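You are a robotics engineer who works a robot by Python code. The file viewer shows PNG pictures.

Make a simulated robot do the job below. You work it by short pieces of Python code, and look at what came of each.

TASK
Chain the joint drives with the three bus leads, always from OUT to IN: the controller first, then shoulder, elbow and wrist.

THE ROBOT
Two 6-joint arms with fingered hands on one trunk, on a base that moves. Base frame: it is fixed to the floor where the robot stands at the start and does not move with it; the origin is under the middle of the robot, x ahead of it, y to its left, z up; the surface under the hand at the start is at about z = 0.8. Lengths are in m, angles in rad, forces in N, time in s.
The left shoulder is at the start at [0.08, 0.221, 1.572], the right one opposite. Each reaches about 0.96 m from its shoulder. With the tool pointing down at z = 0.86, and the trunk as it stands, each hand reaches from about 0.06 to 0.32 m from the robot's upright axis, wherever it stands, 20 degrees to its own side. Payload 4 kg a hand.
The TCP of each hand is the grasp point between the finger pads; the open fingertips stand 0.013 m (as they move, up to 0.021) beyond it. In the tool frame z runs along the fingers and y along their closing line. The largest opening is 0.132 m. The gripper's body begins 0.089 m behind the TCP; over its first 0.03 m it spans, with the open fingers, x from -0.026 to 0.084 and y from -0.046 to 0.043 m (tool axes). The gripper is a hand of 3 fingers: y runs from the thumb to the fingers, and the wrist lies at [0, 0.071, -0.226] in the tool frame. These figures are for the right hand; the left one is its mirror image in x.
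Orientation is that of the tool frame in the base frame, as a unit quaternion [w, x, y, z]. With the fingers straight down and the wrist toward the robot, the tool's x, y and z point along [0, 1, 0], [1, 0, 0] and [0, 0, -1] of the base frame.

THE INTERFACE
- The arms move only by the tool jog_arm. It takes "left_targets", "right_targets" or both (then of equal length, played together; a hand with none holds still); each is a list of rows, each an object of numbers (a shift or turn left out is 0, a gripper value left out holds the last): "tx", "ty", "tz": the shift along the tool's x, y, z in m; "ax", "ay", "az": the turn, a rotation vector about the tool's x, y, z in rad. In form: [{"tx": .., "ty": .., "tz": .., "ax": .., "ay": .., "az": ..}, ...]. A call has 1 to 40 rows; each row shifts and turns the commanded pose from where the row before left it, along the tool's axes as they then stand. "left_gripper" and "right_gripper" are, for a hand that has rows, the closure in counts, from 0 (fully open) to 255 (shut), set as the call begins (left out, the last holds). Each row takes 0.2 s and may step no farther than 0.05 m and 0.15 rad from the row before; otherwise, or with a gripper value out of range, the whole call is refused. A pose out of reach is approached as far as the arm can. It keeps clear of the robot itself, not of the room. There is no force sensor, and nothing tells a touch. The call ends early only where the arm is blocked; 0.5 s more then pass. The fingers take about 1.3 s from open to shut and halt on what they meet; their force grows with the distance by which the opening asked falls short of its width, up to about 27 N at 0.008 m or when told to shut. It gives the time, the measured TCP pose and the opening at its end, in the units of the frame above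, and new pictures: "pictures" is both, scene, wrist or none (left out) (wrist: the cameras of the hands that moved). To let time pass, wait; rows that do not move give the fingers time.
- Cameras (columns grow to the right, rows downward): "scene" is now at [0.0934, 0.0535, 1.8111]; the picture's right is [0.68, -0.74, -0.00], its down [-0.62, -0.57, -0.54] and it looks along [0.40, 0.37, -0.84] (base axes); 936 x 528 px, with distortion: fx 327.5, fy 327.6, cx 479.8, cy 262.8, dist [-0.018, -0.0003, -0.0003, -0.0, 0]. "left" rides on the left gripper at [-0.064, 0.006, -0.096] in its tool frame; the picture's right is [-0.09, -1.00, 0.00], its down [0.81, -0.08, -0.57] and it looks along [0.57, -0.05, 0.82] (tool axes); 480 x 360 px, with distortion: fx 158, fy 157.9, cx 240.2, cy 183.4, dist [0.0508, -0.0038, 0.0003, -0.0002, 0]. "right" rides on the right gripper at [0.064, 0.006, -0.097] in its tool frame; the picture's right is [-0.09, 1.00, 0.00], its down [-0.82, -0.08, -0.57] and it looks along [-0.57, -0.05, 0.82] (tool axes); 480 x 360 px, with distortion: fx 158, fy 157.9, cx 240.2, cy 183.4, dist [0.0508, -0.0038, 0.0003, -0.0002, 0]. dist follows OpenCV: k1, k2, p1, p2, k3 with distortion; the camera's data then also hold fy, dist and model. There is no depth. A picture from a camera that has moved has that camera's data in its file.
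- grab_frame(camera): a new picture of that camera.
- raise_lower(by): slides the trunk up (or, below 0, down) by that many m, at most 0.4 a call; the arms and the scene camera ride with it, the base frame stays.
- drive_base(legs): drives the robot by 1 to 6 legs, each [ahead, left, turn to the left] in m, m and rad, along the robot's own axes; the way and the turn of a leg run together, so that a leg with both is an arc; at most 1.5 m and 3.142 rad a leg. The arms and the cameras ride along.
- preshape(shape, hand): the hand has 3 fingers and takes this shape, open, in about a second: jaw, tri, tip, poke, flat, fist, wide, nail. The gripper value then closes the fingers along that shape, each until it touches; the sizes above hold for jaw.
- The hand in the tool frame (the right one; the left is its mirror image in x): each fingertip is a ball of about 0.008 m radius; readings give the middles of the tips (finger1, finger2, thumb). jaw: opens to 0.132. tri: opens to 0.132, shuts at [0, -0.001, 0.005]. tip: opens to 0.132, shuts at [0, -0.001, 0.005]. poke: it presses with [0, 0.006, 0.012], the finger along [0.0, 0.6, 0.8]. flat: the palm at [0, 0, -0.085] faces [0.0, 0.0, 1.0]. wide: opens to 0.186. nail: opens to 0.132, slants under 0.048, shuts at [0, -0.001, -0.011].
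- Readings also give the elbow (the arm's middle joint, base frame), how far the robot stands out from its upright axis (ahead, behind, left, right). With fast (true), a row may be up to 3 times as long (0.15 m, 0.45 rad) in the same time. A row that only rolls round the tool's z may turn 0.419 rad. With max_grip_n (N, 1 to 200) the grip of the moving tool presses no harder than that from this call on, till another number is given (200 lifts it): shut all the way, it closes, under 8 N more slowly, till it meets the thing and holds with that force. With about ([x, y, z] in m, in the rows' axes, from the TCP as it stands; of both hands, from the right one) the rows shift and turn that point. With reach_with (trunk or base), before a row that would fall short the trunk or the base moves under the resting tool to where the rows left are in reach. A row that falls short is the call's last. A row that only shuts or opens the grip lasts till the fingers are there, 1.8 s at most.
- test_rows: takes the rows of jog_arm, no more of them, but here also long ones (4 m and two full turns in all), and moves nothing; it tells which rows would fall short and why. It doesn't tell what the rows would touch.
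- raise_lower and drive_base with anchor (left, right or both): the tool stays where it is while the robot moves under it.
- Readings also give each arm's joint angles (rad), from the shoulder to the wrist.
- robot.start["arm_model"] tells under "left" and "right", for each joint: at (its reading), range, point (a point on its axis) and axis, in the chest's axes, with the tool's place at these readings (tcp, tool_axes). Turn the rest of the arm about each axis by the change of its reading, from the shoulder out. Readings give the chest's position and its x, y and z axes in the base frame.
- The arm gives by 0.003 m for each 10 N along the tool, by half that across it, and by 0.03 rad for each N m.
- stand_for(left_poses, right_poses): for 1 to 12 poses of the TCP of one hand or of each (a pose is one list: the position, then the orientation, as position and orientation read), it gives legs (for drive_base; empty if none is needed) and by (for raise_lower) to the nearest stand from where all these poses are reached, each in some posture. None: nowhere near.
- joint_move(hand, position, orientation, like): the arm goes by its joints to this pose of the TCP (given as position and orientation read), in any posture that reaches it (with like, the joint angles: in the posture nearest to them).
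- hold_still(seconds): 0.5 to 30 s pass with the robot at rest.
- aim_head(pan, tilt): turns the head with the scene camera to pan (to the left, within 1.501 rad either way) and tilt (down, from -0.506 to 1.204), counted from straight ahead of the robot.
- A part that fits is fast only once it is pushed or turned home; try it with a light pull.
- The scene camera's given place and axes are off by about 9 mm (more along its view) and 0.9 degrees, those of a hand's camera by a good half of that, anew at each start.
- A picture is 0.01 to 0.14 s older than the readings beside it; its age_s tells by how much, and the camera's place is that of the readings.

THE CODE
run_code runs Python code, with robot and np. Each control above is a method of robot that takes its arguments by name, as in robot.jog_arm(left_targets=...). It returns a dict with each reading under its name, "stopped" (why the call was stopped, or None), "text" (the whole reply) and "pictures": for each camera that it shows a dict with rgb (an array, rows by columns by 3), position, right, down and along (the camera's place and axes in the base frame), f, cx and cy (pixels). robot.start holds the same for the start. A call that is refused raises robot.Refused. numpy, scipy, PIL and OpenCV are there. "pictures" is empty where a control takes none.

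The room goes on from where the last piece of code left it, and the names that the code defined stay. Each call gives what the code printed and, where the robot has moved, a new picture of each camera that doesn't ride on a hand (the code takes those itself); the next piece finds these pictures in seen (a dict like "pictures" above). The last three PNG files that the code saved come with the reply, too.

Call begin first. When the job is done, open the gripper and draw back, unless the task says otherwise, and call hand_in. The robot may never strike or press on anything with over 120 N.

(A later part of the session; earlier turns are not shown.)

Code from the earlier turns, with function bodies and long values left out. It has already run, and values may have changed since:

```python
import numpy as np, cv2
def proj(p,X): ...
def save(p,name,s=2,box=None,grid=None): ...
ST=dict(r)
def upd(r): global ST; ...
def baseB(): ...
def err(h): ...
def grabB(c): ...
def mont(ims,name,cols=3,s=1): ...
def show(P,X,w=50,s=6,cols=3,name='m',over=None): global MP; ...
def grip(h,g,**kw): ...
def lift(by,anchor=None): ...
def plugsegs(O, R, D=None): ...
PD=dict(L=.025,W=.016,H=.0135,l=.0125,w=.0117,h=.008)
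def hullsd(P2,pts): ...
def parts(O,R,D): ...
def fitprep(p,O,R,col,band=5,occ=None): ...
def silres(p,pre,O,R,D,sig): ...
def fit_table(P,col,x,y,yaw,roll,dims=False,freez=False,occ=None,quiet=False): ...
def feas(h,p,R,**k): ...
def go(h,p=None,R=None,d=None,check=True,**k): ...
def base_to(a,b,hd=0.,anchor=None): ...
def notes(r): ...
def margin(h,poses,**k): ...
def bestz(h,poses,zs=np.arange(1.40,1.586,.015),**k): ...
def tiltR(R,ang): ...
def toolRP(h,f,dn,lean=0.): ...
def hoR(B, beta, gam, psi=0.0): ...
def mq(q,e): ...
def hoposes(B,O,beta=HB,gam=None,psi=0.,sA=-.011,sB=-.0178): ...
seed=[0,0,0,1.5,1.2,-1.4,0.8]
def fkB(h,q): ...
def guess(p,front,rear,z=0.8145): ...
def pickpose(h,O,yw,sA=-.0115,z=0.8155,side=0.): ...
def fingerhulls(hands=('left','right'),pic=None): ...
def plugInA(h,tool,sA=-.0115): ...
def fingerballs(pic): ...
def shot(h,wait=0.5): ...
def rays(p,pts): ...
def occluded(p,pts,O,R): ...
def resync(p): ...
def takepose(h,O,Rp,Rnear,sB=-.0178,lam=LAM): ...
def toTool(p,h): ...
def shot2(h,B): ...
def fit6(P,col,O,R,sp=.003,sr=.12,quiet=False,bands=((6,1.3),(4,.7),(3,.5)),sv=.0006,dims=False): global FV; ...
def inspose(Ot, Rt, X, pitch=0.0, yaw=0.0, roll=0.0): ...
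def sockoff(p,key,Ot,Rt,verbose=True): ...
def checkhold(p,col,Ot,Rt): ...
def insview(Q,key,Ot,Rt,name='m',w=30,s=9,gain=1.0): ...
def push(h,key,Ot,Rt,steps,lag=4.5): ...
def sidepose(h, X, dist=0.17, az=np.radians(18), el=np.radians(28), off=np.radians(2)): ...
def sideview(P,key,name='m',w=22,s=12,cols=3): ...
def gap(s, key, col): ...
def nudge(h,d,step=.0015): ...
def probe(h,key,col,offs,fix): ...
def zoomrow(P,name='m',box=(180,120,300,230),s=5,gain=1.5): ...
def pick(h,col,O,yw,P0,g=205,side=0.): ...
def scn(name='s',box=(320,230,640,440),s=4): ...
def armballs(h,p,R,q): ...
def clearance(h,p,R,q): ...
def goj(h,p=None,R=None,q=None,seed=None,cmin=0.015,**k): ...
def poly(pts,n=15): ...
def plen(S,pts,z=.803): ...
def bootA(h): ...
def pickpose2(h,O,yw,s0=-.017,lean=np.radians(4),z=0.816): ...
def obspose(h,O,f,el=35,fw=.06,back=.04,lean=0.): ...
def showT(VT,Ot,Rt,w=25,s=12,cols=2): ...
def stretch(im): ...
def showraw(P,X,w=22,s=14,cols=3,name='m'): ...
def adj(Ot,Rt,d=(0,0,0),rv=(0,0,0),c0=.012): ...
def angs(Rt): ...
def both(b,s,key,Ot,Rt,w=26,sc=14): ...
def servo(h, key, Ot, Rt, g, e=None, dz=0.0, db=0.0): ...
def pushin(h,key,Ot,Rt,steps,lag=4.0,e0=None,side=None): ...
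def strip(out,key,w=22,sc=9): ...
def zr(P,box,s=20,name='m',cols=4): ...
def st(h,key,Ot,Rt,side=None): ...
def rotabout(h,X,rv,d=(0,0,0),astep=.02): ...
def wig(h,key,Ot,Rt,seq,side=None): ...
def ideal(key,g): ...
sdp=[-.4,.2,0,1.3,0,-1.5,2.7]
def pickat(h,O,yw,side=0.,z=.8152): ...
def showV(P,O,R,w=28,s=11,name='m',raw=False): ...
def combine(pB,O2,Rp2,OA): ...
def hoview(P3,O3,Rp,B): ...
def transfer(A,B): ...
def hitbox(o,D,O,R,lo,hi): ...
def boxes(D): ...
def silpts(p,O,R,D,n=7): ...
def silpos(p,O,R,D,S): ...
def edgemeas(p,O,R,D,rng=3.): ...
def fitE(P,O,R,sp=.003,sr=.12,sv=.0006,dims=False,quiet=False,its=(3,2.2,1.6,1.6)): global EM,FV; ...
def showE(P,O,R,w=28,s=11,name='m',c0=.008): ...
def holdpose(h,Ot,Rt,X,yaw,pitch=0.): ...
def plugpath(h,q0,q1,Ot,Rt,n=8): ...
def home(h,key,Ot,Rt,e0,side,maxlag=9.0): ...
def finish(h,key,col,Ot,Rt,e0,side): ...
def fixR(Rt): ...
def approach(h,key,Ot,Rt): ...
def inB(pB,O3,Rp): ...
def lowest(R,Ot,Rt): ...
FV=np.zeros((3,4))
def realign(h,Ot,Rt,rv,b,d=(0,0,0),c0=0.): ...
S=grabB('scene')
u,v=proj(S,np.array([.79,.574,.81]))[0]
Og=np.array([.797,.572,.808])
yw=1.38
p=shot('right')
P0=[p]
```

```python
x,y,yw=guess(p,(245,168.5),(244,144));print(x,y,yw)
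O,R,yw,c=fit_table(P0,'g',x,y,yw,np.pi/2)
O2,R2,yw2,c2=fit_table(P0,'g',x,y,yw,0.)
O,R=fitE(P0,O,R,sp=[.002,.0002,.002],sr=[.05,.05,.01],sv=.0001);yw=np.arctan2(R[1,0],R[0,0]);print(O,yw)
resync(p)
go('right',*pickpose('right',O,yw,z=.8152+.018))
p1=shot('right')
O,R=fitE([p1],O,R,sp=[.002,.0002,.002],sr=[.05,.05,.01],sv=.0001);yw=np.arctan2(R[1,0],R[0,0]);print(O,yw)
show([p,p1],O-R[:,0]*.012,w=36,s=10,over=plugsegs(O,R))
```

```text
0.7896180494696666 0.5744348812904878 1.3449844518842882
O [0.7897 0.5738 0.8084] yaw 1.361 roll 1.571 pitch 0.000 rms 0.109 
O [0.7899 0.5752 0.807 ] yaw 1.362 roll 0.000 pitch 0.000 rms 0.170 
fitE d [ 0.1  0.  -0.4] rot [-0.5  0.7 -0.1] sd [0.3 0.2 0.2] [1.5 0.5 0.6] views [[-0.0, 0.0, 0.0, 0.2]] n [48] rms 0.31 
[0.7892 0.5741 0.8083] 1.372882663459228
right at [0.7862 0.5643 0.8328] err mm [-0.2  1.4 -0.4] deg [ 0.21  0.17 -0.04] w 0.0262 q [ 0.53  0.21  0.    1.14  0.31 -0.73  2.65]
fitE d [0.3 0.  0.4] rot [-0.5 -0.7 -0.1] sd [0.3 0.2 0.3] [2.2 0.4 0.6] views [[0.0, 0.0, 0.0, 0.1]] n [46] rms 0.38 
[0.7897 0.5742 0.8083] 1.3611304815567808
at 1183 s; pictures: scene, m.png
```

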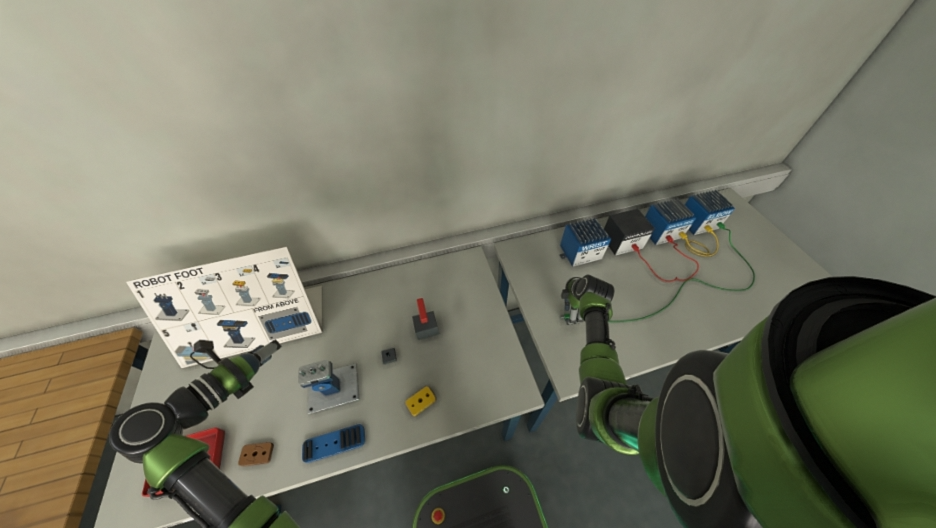

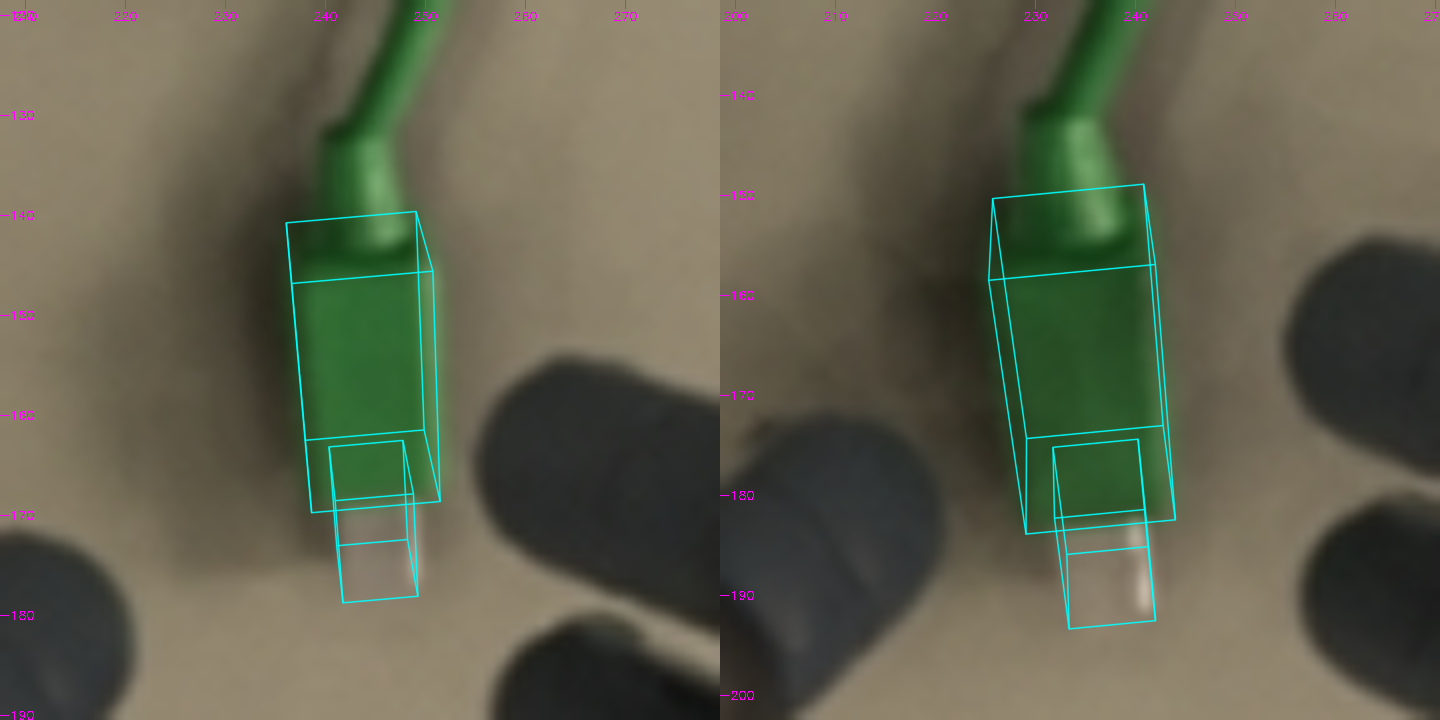

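```python
resync(p1)
PP=pickat('right',O,yw)
```

```text
right at [0.7843 0.5618 0.8156] err mm [-2.5 -1.3  0.4] deg [-0.14 -0.4   0.06] w 0.0264 q [ 0.53  0.22  0.    1.06  0.33 -0.66  2.62]
right grip 255 w 0.012 [[0.0127, 0.0124, 0.0049], [-0.0121, 0.013, 0.0053], [0.0007, -0.0134, 0.0034]]
right at [0.7855 0.5632 0.8306] err mm [-1.4  0.1  0.4] deg [-0.09 -0.25  0.06] w 0.0119 q [ 0.53  0.2   0.    1.13  0.31 -0.71  2.65]
[[0.0127, 0.0124, 0.0049], [-0.0121, 0.013, 0.0053], [-0.0005, -0.014, 0.0024]]
at 1190 s; pictures: scene, m.png
```

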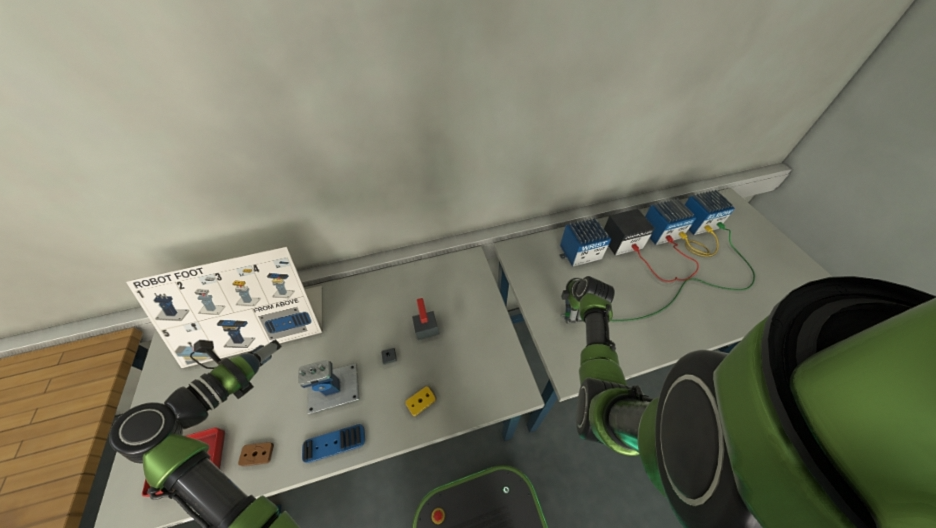

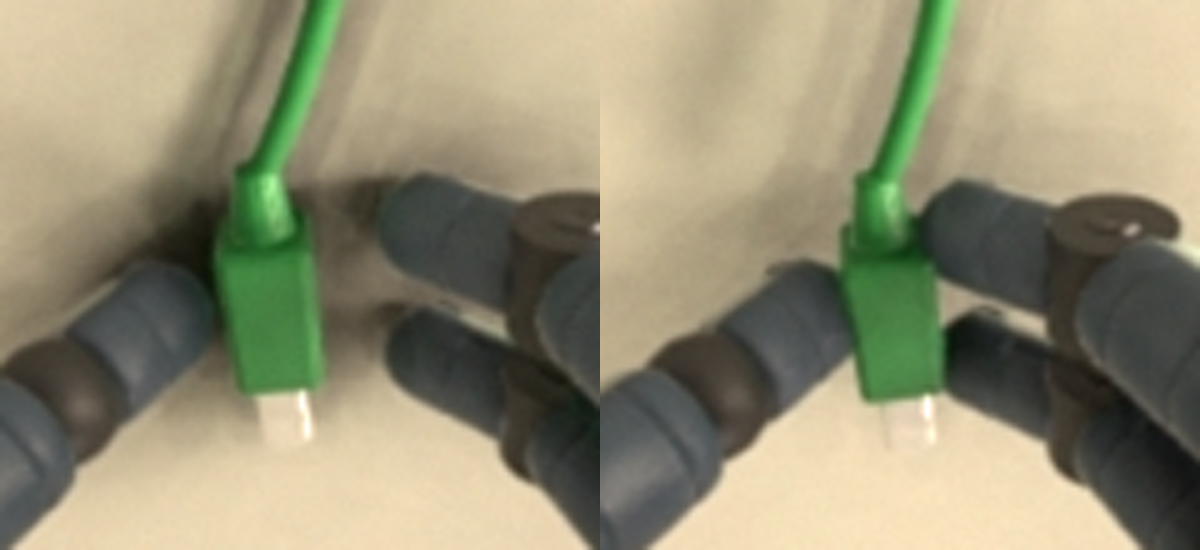

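```python
Oc=np.array([.74,.52,.808])
go('right',d=[0,0,.03])
go('right',*pickpose('right',Oc,2.0,z=.87))
base_to(.235,.72,0.,anchor='right')
go('right',*pickpose('right',np.array([.71,.46,.808]),2.7,z=.88))
r=upd(robot.aim_head(pan=0.,tilt=0.9))
p=shot('right');save(p,'r',s=2)
Oh=np.array([.69,.38,.938])
f,HP=hoposes('left',Oh,beta=np.radians(10),gam=np.radians(32))
for cz in (1.53,1.55,1.57): print(cz,[round(margin(h,[HP[h]],cz=cz,seed=seed,base=(.235,.38,0)),2) for h in('left','right')])
```

```text
right at [0.7841 0.564  0.8599] err mm [-2.8  0.9 -0.3] deg [-0.13 -0.4   0.15] w 0.0119 q [ 0.53  0.17  0.    1.26  0.28 -0.81  2.69]
right at [0.7426 0.5091 0.8704] err mm [-1.7 -0.2  0.4] deg [-0.23 -0.29 -0.02] w 0.0119 q [ 0.75  0.25  0.    1.2   0.65 -1.23  1.8 ]
base [0.2346 0.7118 0.0007]
right at [0.7195 0.4538 0.8793] err mm [-0.7 -0.9 -0.7] deg [0.22 0.08 0.07] w 0.0112 q [ 0.24  0.03  0.    1.5   0.66 -1.41  1.7 ]
1.53 [np.float64(0.25), np.float64(0.32)]
1.55 [np.float64(0.26), np.float64(0.27)]
1.57 [np.float64(0.21), np.float64(0.22)]
at 1203 s; pictures: scene, r.png
```

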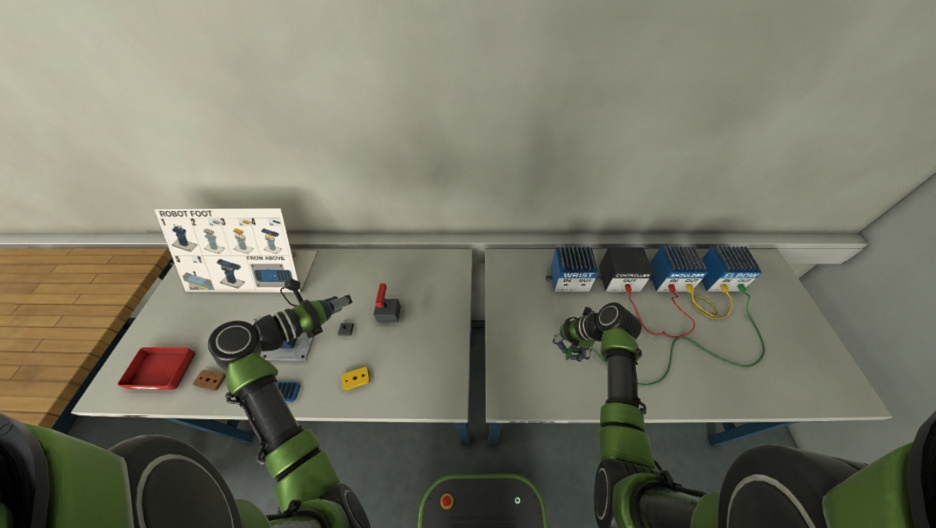

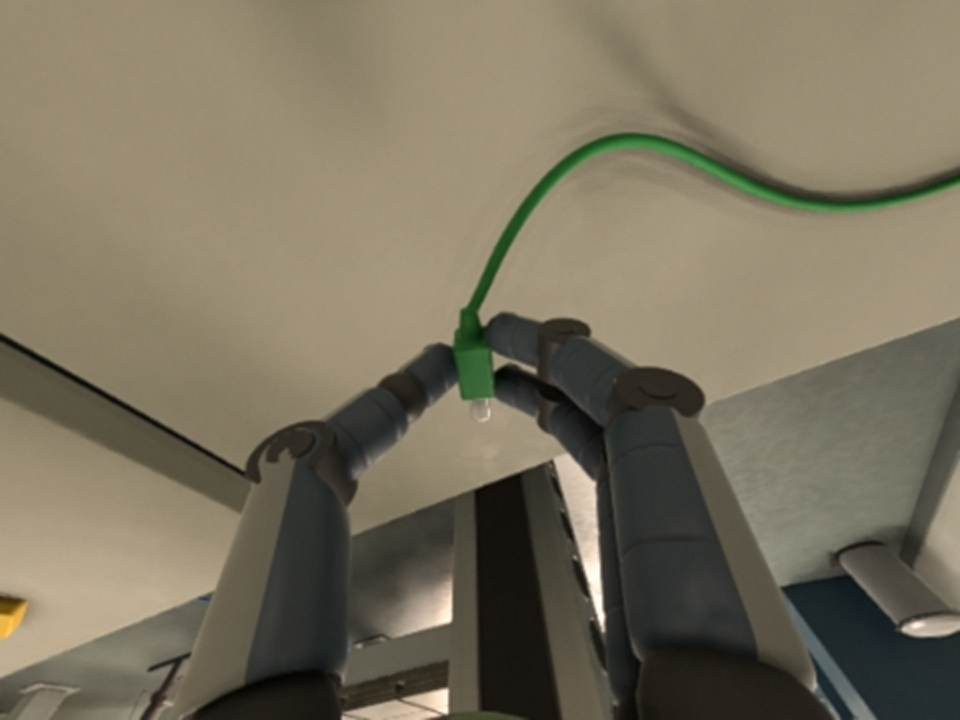

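```python
go('right',*pickpose('right',np.array([.70,.45,.808]),3.0,z=.90))
base_to(.235,.44,0.,anchor='right')
bb=baseB()[1];Oh=np.array([.69,bb,.938])
f,HP=hoposes('left',Oh,beta=np.radians(10),gam=np.radians(32))
goj('right',*HP['right'],seed=seed,dq=.06)
grip('left',170)
pB,RB_=HP['left']
goj('left',pB-RB_[:,2]*.09,RB_,seed=seed)
go('left',pB-RB_[:,2]*.055,RB_)
P=list(shot2('right','left'))
for p in P: resync(p)
O,Rp=plugInA('right',P[1]['tool']);O,Rp=fitE(P,O,Rp,sv=[.001,.0003]);O3=O+FV[0][:3]
hoview(P,O3,Rp,'left')
mont([cv2.resize(p['rgb'],None,fx=1.6,fy=1.6) for p in P],'r',cols=2)
```

```text
right at [0.7121 0.4476 0.8997] err mm [ 0.8 -0.3 -0.3] deg [ 0.04 -0.03 -0.01] w 0.0113 q [ 0.27  0.06  0.    1.52  0.66 -1.66  1.48]
base [ 0.2317  0.4413 -0.0003]
 clearance (arm,boxes,top,wall) [0.257 0.166 0.076 0.366] start [0.252 0.166 0.096 0.365]
right at [0.7015 0.4364 0.944 ] err [1.3 0.6 0.7] [ 0.27 -0.14  0.06] w 0.0112 q [ 0.04  0.09  0.    1.1   1.68 -1.68  1.02]
left grip 170 w 0.0438 [[-0.0117, 0.0303, 0.0049], [0.0114, 0.0299, 0.0059], [-0.0004, -0.03, 0.0043]]
 clearance (arm,boxes,top,wall) [0.027 0.166 0.203 0.274] start [0.312 0.387 0.283 0.385]
left at [0.7405 0.4844 1.0162] err [-1.5 -0.3 -1.4] [ 0.41 -0.27  0.01] w 0.0439 q [-0.03  0.37  0.    1.22  1.26 -1.89  1.76]
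left at [0.7293 0.4688 0.9895] err mm [0.  0.2 0.2] deg [ 0.3  -0.24  0.02] w 0.0439 q [-0.06  0.35  0.    1.17  1.25 -1.84  1.7 ]
fitE d [ 1.1 -2.1 -0.1] rot [ 2.1  0.2 -1.3] sd [0.8 0.8 0.3] [1.5 0.5 1.1] views [[0.0, 0.3, -0.1, 0.1], [-0.0, -0.0, 0.0, 0.0]] n [25, 37] rms 0.44
at 1220 s; pictures: scene, m.png, r.png
```

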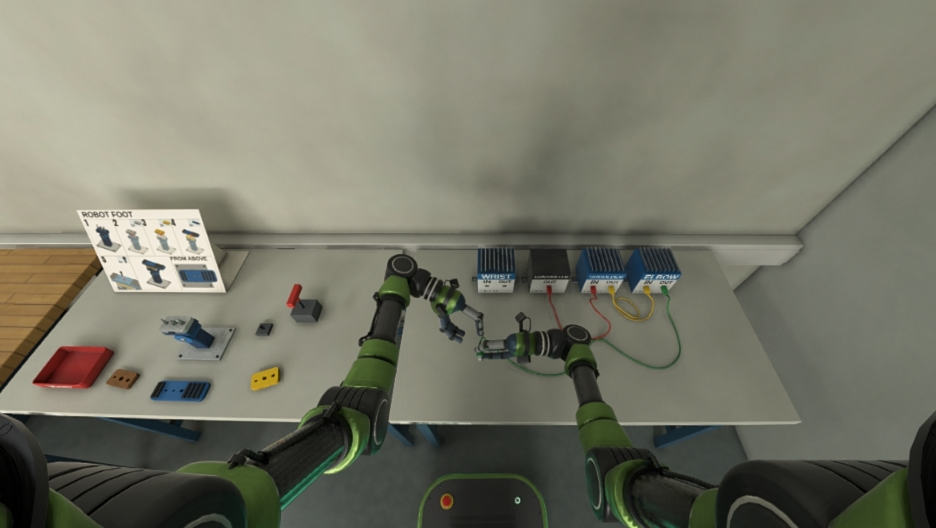

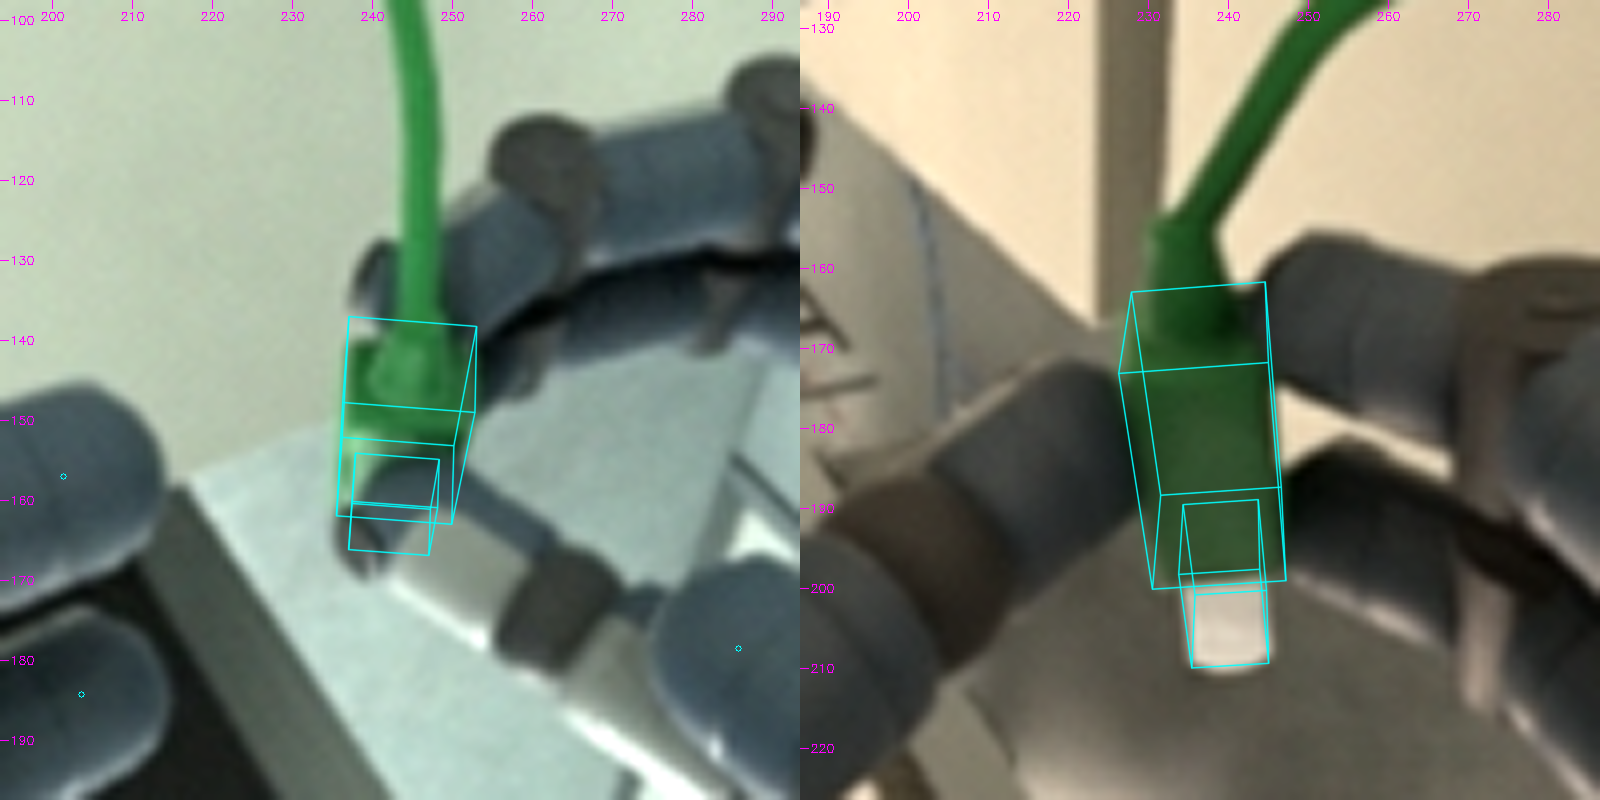

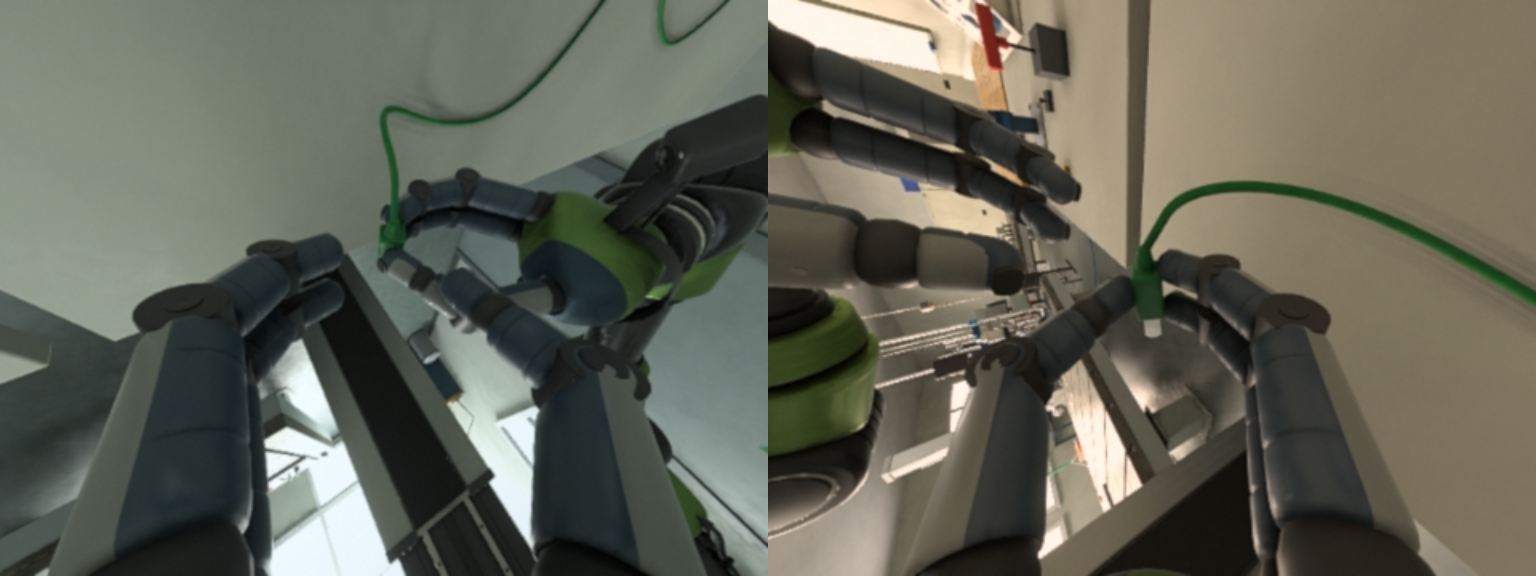

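```python
O,Rp=plugInA('right',P[1]['tool'])
best=[]
for df in (0,.002,.004):
    Oa,Ra=fitE(P,O+Rp[:,0]*df,Rp,sv=[.0015,.0003]);best.append((Oa,Ra,FV.copy()))
Oa,Ra,V=best[1]
Q=[]
for p in P:
    u,v=np.round(proj(p,Oa-Ra[:,0]*.014)[0]).astype(int);im=p['rgb'].copy();im[v-32:v+32,u-32:u+32]=stretch(im[v-32:v+32,u-32:u+32]);Q.append(dict(p,rgb=im))
show(Q,Oa-Ra[:,0]*.014,w=32,s=12,name='r')
show(Q,Oa-Ra[:,0]*.014,w=32,s=12,over=plugsegs(Oa+V[0][:3],Ra))
```

```text
fitE d [ 1.  -2.3 -0.1] rot [ 1.4  0.2 -0.8] sd [1.  1.1 0.3] [1.4 0.5 1. ] views [[-0.4, 0.8, 0.0, 0.0], [0.0, -0.0, 0.0, 0.1]] n [26, 37] rms 0.47 
fitE d [-0.7 -2.  -0.1] rot [ 1.2  0.2 -1. ] sd [1.  1.1 0.3] [1.5 0.5 1.1] views [[-0.6, 0.6, 0.3, 0.0], [0.0, -0.0, -0.0, 0.1]] n [23, 37] rms 0.47 
fitE d [-2.3 -1.6 -0.2] rot [ 0.8  0.2 -1. ] sd [0.9 1.  0.4] [1.8 0.5 1.1] views [[-1.0, 0.5, 0.7, -0.0], [0.1, -0.0, -0.0, 0.1]] n [23, 41] rms 0.48 
at 1220 s; pictures: r.png, m.png
```

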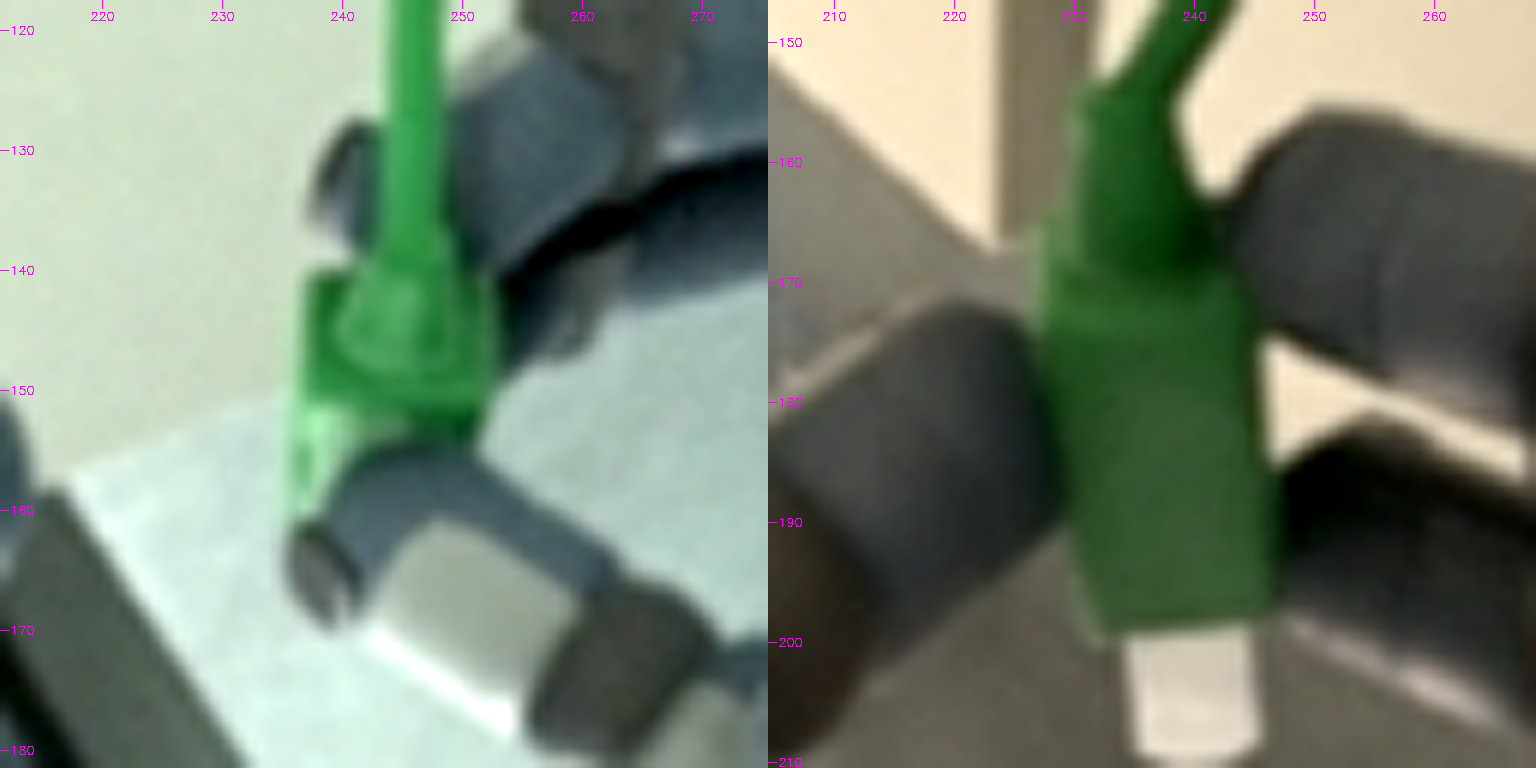

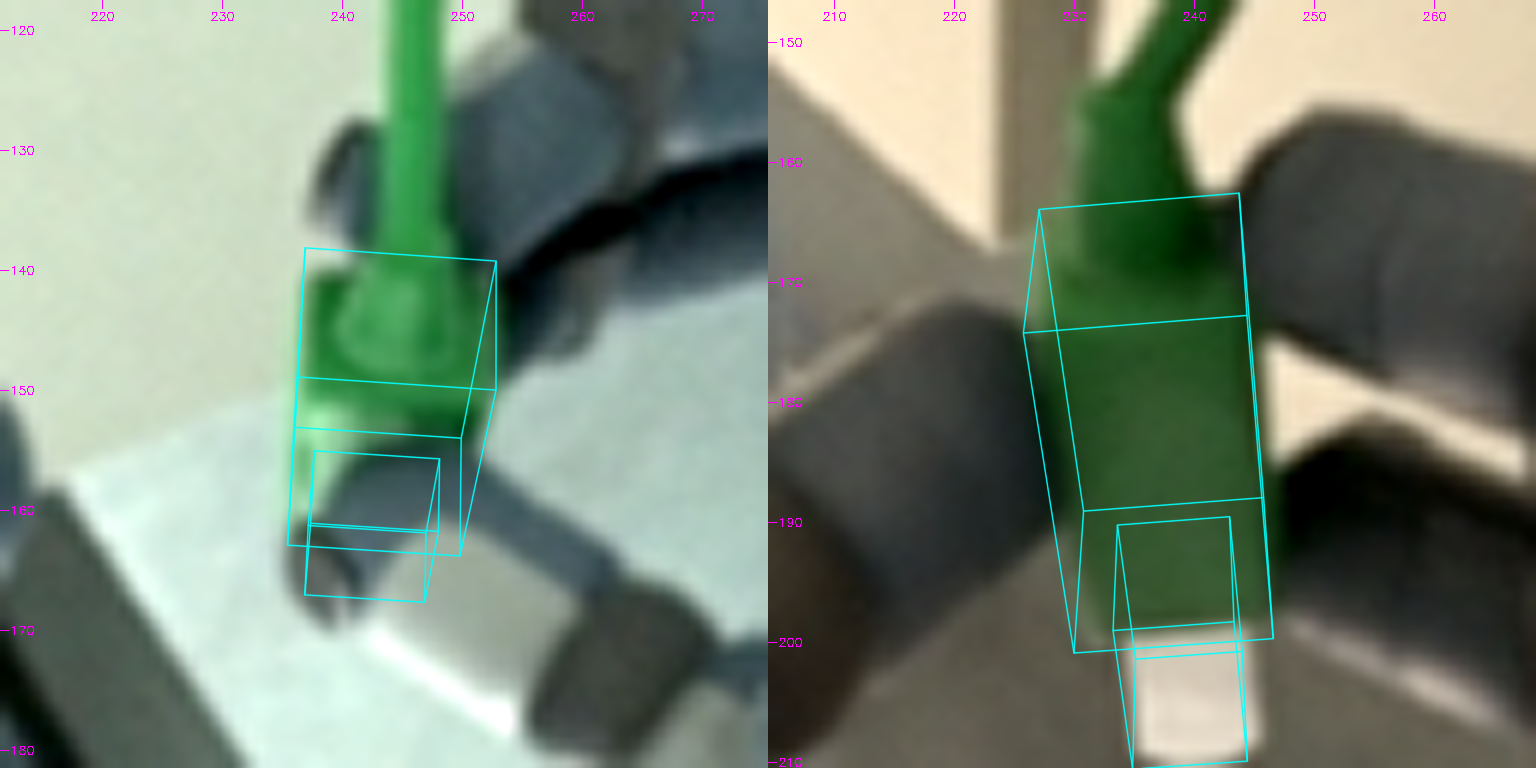

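```python
O3=Oa+V[0][:3]+P[0]['down']*.0016;Rp=Ra
lam=np.radians(24)
pT,RT=takepose('left',O3,Rp,HP['left'][1],lam=lam,sB=-.0205)
print(feas('left',pT,RT))
go('left',pT-RT[:,2]*.045,RT)
grip('left',185)
go('left',pT-RT[:,2]*.026,RT,step=.008)
P2=list(shot2('right','left'))
for p in P2: resync(p)
O4,R4=fitE([P[0],P2[0]],O3,Rp,sp=.0015,sr=.03,sv=.0003)
showE([P[0],P2[0]],O4,R4,w=32,s=12,name='r',c0=.014)
hoview(P2,O4,R4,'left')
```

```text
(np.True_, array([-0.1155,  0.2535,  0.    ,  1.1974,  1.2028, -1.6811,  1.6124]))
left at [0.7217 0.4651 0.9863] err mm [0.1 0.4 0.6] deg [-0.23  0.46 -0.27] w 0.0439 q [-0.07  0.26  0.    1.31  1.22 -1.77  1.71]
left grip 185 w 0.0354 [[-0.0124, 0.0257, 0.0056], [0.0118, 0.0244, 0.0055], [-0.0003, -0.0262, 0.0035]]
left at [0.716  0.4565 0.9705] err mm [-0.6  0.3  1. ] deg [-0.2   0.57 -0.3 ] w 0.0359 q [-0.09  0.25  0.    1.28  1.21 -1.74  1.68]
fitE d [0.2 0.  0.6] rot [1.2 0.2 2.4] sd [1.1 0.2 1. ] [1.3 1.7 0.7] views [[-0.0, 0.2, -0.1, -0.0], [0.0, -0.2, 0.1, -0.1]] n [21, 20] rms 0.41
at 1224 s; pictures: scene, r.png, m.png
```

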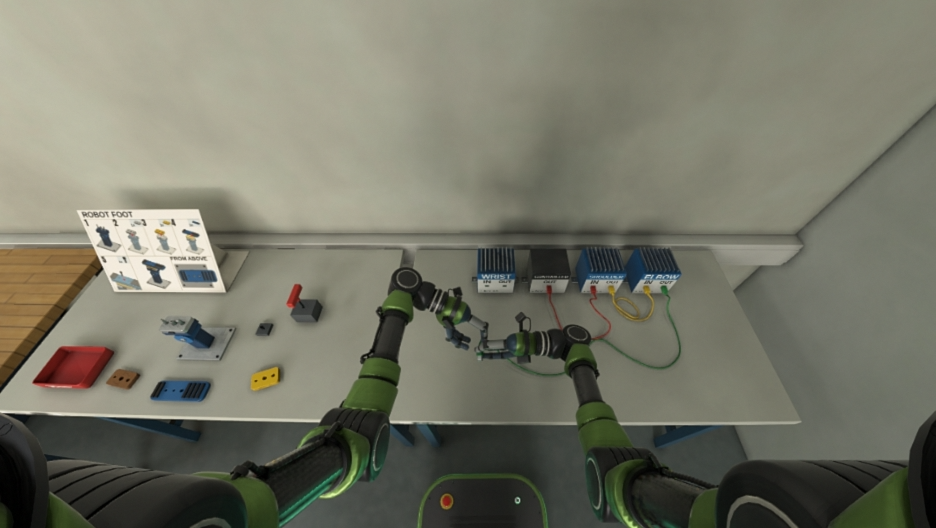

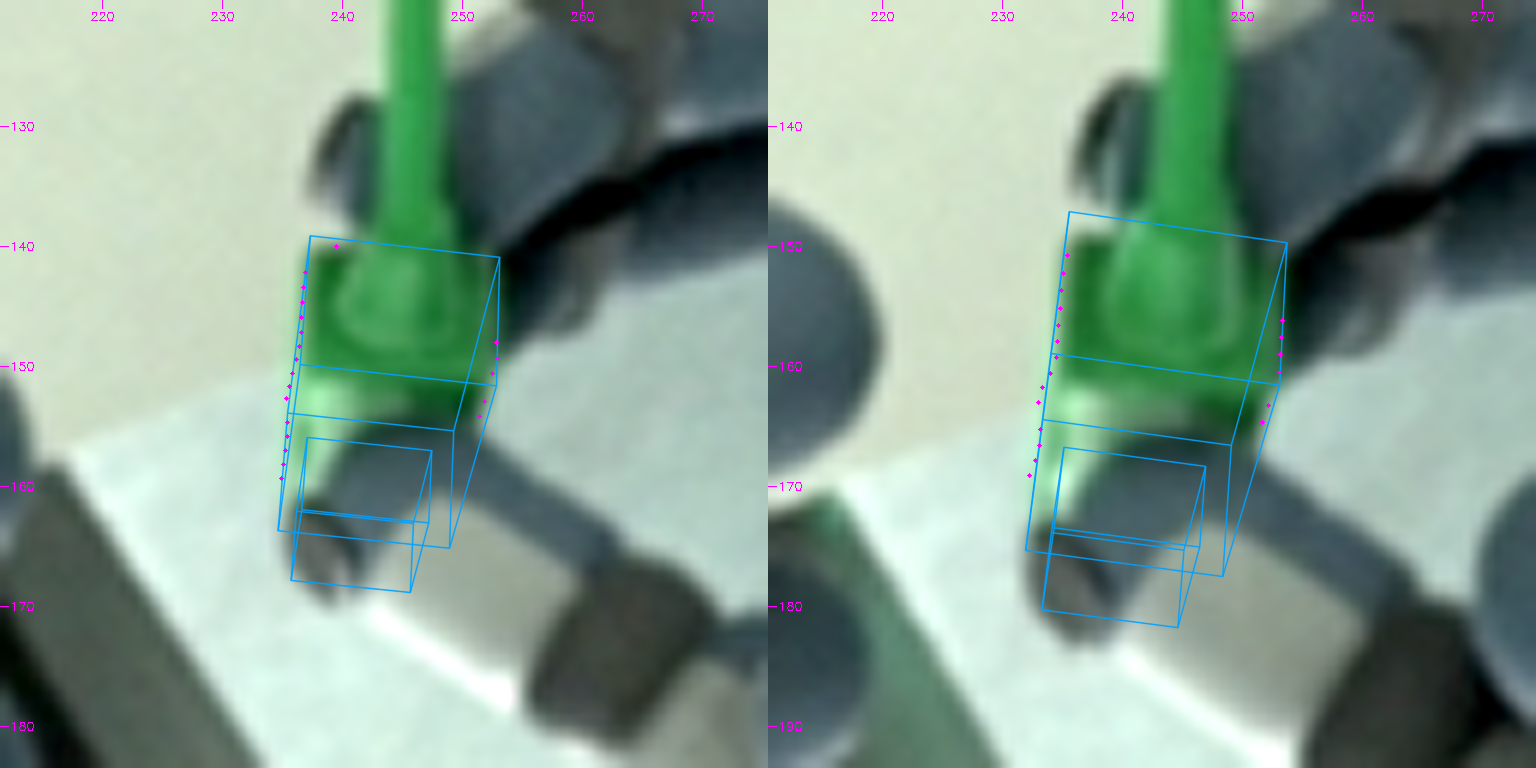

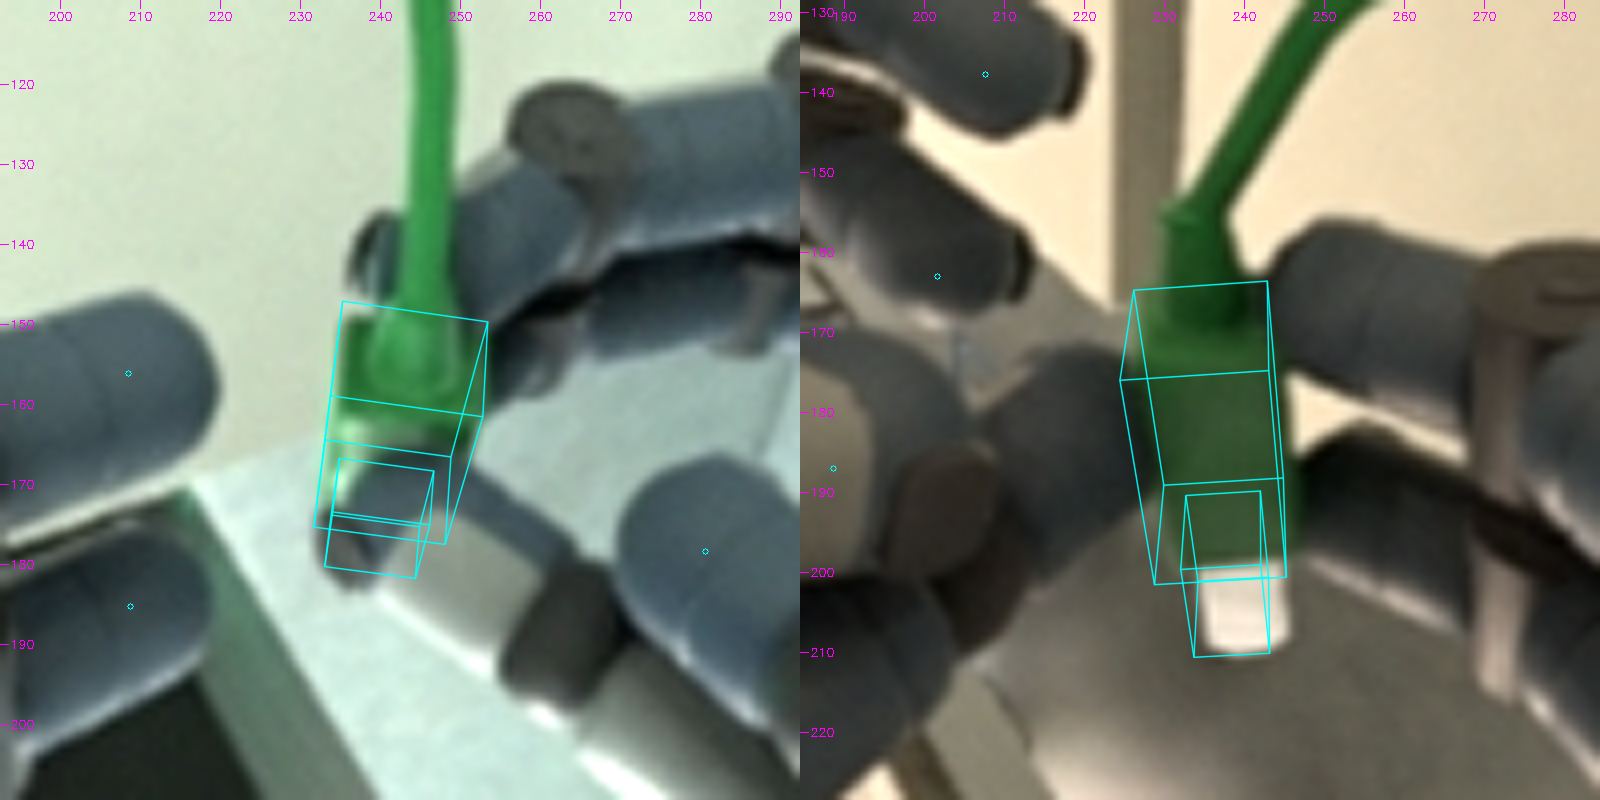

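```python
def rearc(O,R):
    return np.array([O-R[:,0]*PD['L']+R[:,1]*sy*PD['W']/2+R[:,2]*sz*PD['H']/2 for sy in(-1,1) for sz in(-1,1)])
print(proj(P2[0],rearc(O3,Rp)).round(1),proj(P[0],rearc(O3,Rp)).round(1))
O5=O3+P2[0]['down']*.0008
print(proj(P2[0],rearc(O5,Rp)).round(1))
grip('left',198)
pT,RT=takepose('left',O5,Rp,HP['left'][1],lam=lam,sB=-.0205)
go('left',pT-RT[:,2]*.012,RT,step=.005)
P3=list(shot2('right','left'));resync(P3[0])
inB(P3[0],O5,Rp);hoview(P3,O5,Rp,'left')
```

```text
[[252.5 161.6]
 [252.8 149.6]
 [233.3 159.8]
 [234.5 147.8]] [[252.8 151.7]
 [252.8 140.9]
 [236.3 150.6]
 [236.9 139.8]]
[[252.5 162.6]
 [252.8 150.6]
 [233.3 160.8]
 [234.5 148.8]]
left grip 198 w 0.0288 [[-0.0119, 0.02, 0.0052], [0.0124, 0.022, 0.0043], [-0.0006, -0.0228, 0.0036]]
left at [0.7135 0.4513 0.9598] err mm [1.1 1.1 1.7] deg [-0.13 -0.28  0.24] w 0.0295 q [-0.1   0.24  0.    1.26  1.21 -1.7   1.65]
[ 0.0188 -0.0017  0.0264] lean 23.5 yaw -0.8 roll 1.7 axis z at x=0: 0.0182
at 1226 s; pictures: scene, m.png
```

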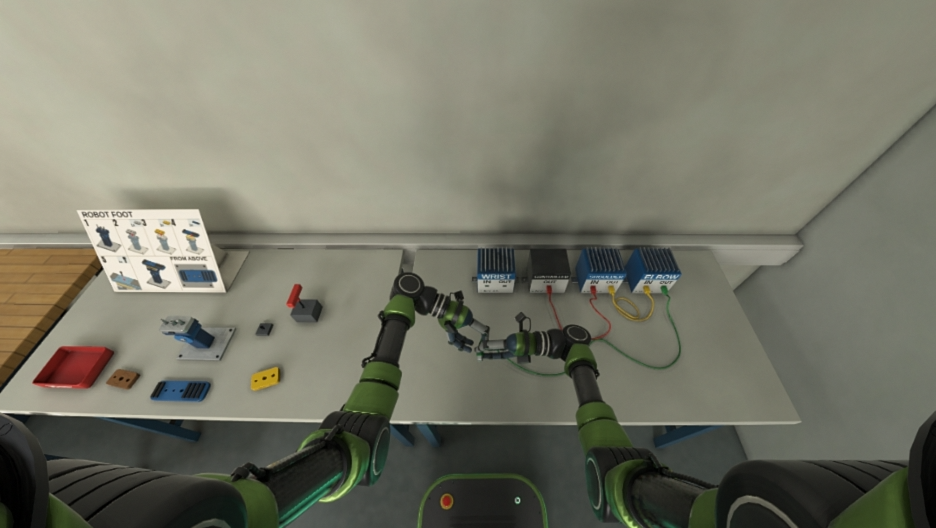

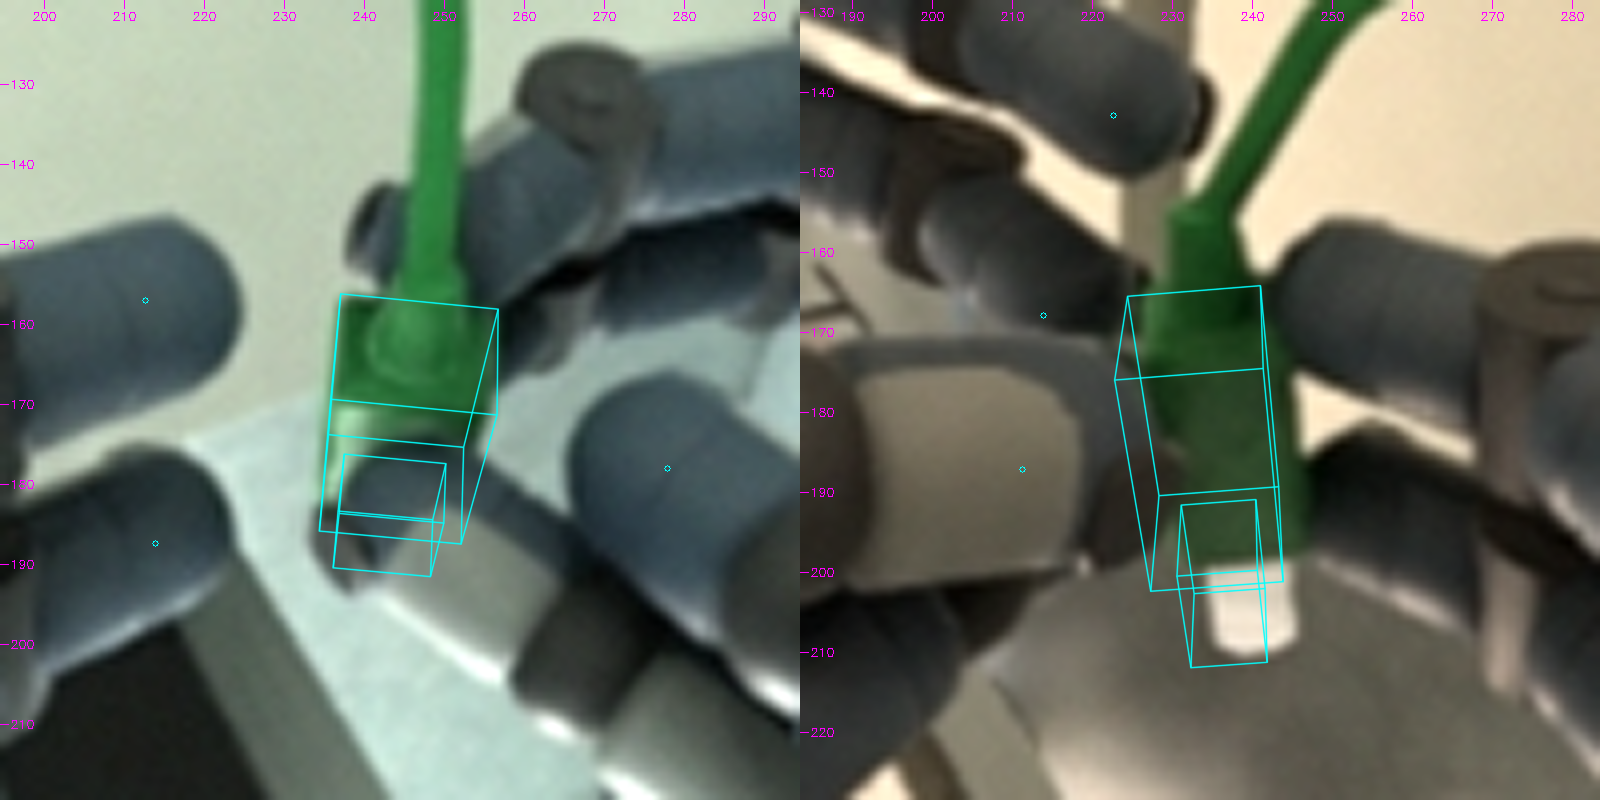

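```python
print(ST['left_fingertips'],ST['right_fingertips'],err('right'))
go('left',pT-RT[:,2]*.006,RT,step=.003)
P3b=list(shot2('right','left'));print(ST['left_fingertips'],ST['right_fingertips'],err('right'))
inB(P3b[0],O5,Rp)
hoview(P3b,O5,Rp,'left')
```

```text
[[-0.0119, 0.023, 0.0058], [0.0124, 0.022, 0.0043], [-0.0003, -0.0242, 0.0042]] [[0.0127, 0.0124, 0.0049], [-0.0123, 0.0122, 0.005], [0.0, -0.0142, 0.0039]] (array([ 0.4698, -0.3723,  0.0894]), array([-0.0239, -0.0619, -0.0448]))
left at [0.7115 0.4473 0.9522] err mm [ 0.7 -0.3 -0.8] deg [ 0.33  0.18 -0.3 ] w 0.0295 q [-0.12  0.24  0.    1.24  1.2  -1.7   1.64]
[[-0.0119, 0.023, 0.0058], [0.0124, 0.022, 0.0043], [-0.0003, -0.0242, 0.0042]] [[0.0127, 0.0124, 0.0049], [-0.0123, 0.0122, 0.005], [0.0, -0.0142, 0.0039]] (array([ 0.5276, -0.5014,  0.1894]), array([-0.0106,  0.0372,  0.0114]))
[ 0.0193 -0.0003  0.018 ] lean 24.3 yaw -1.0 roll 2.1 axis z at x=0: 0.0093
at 1228 s; pictures: scene, m.png
```

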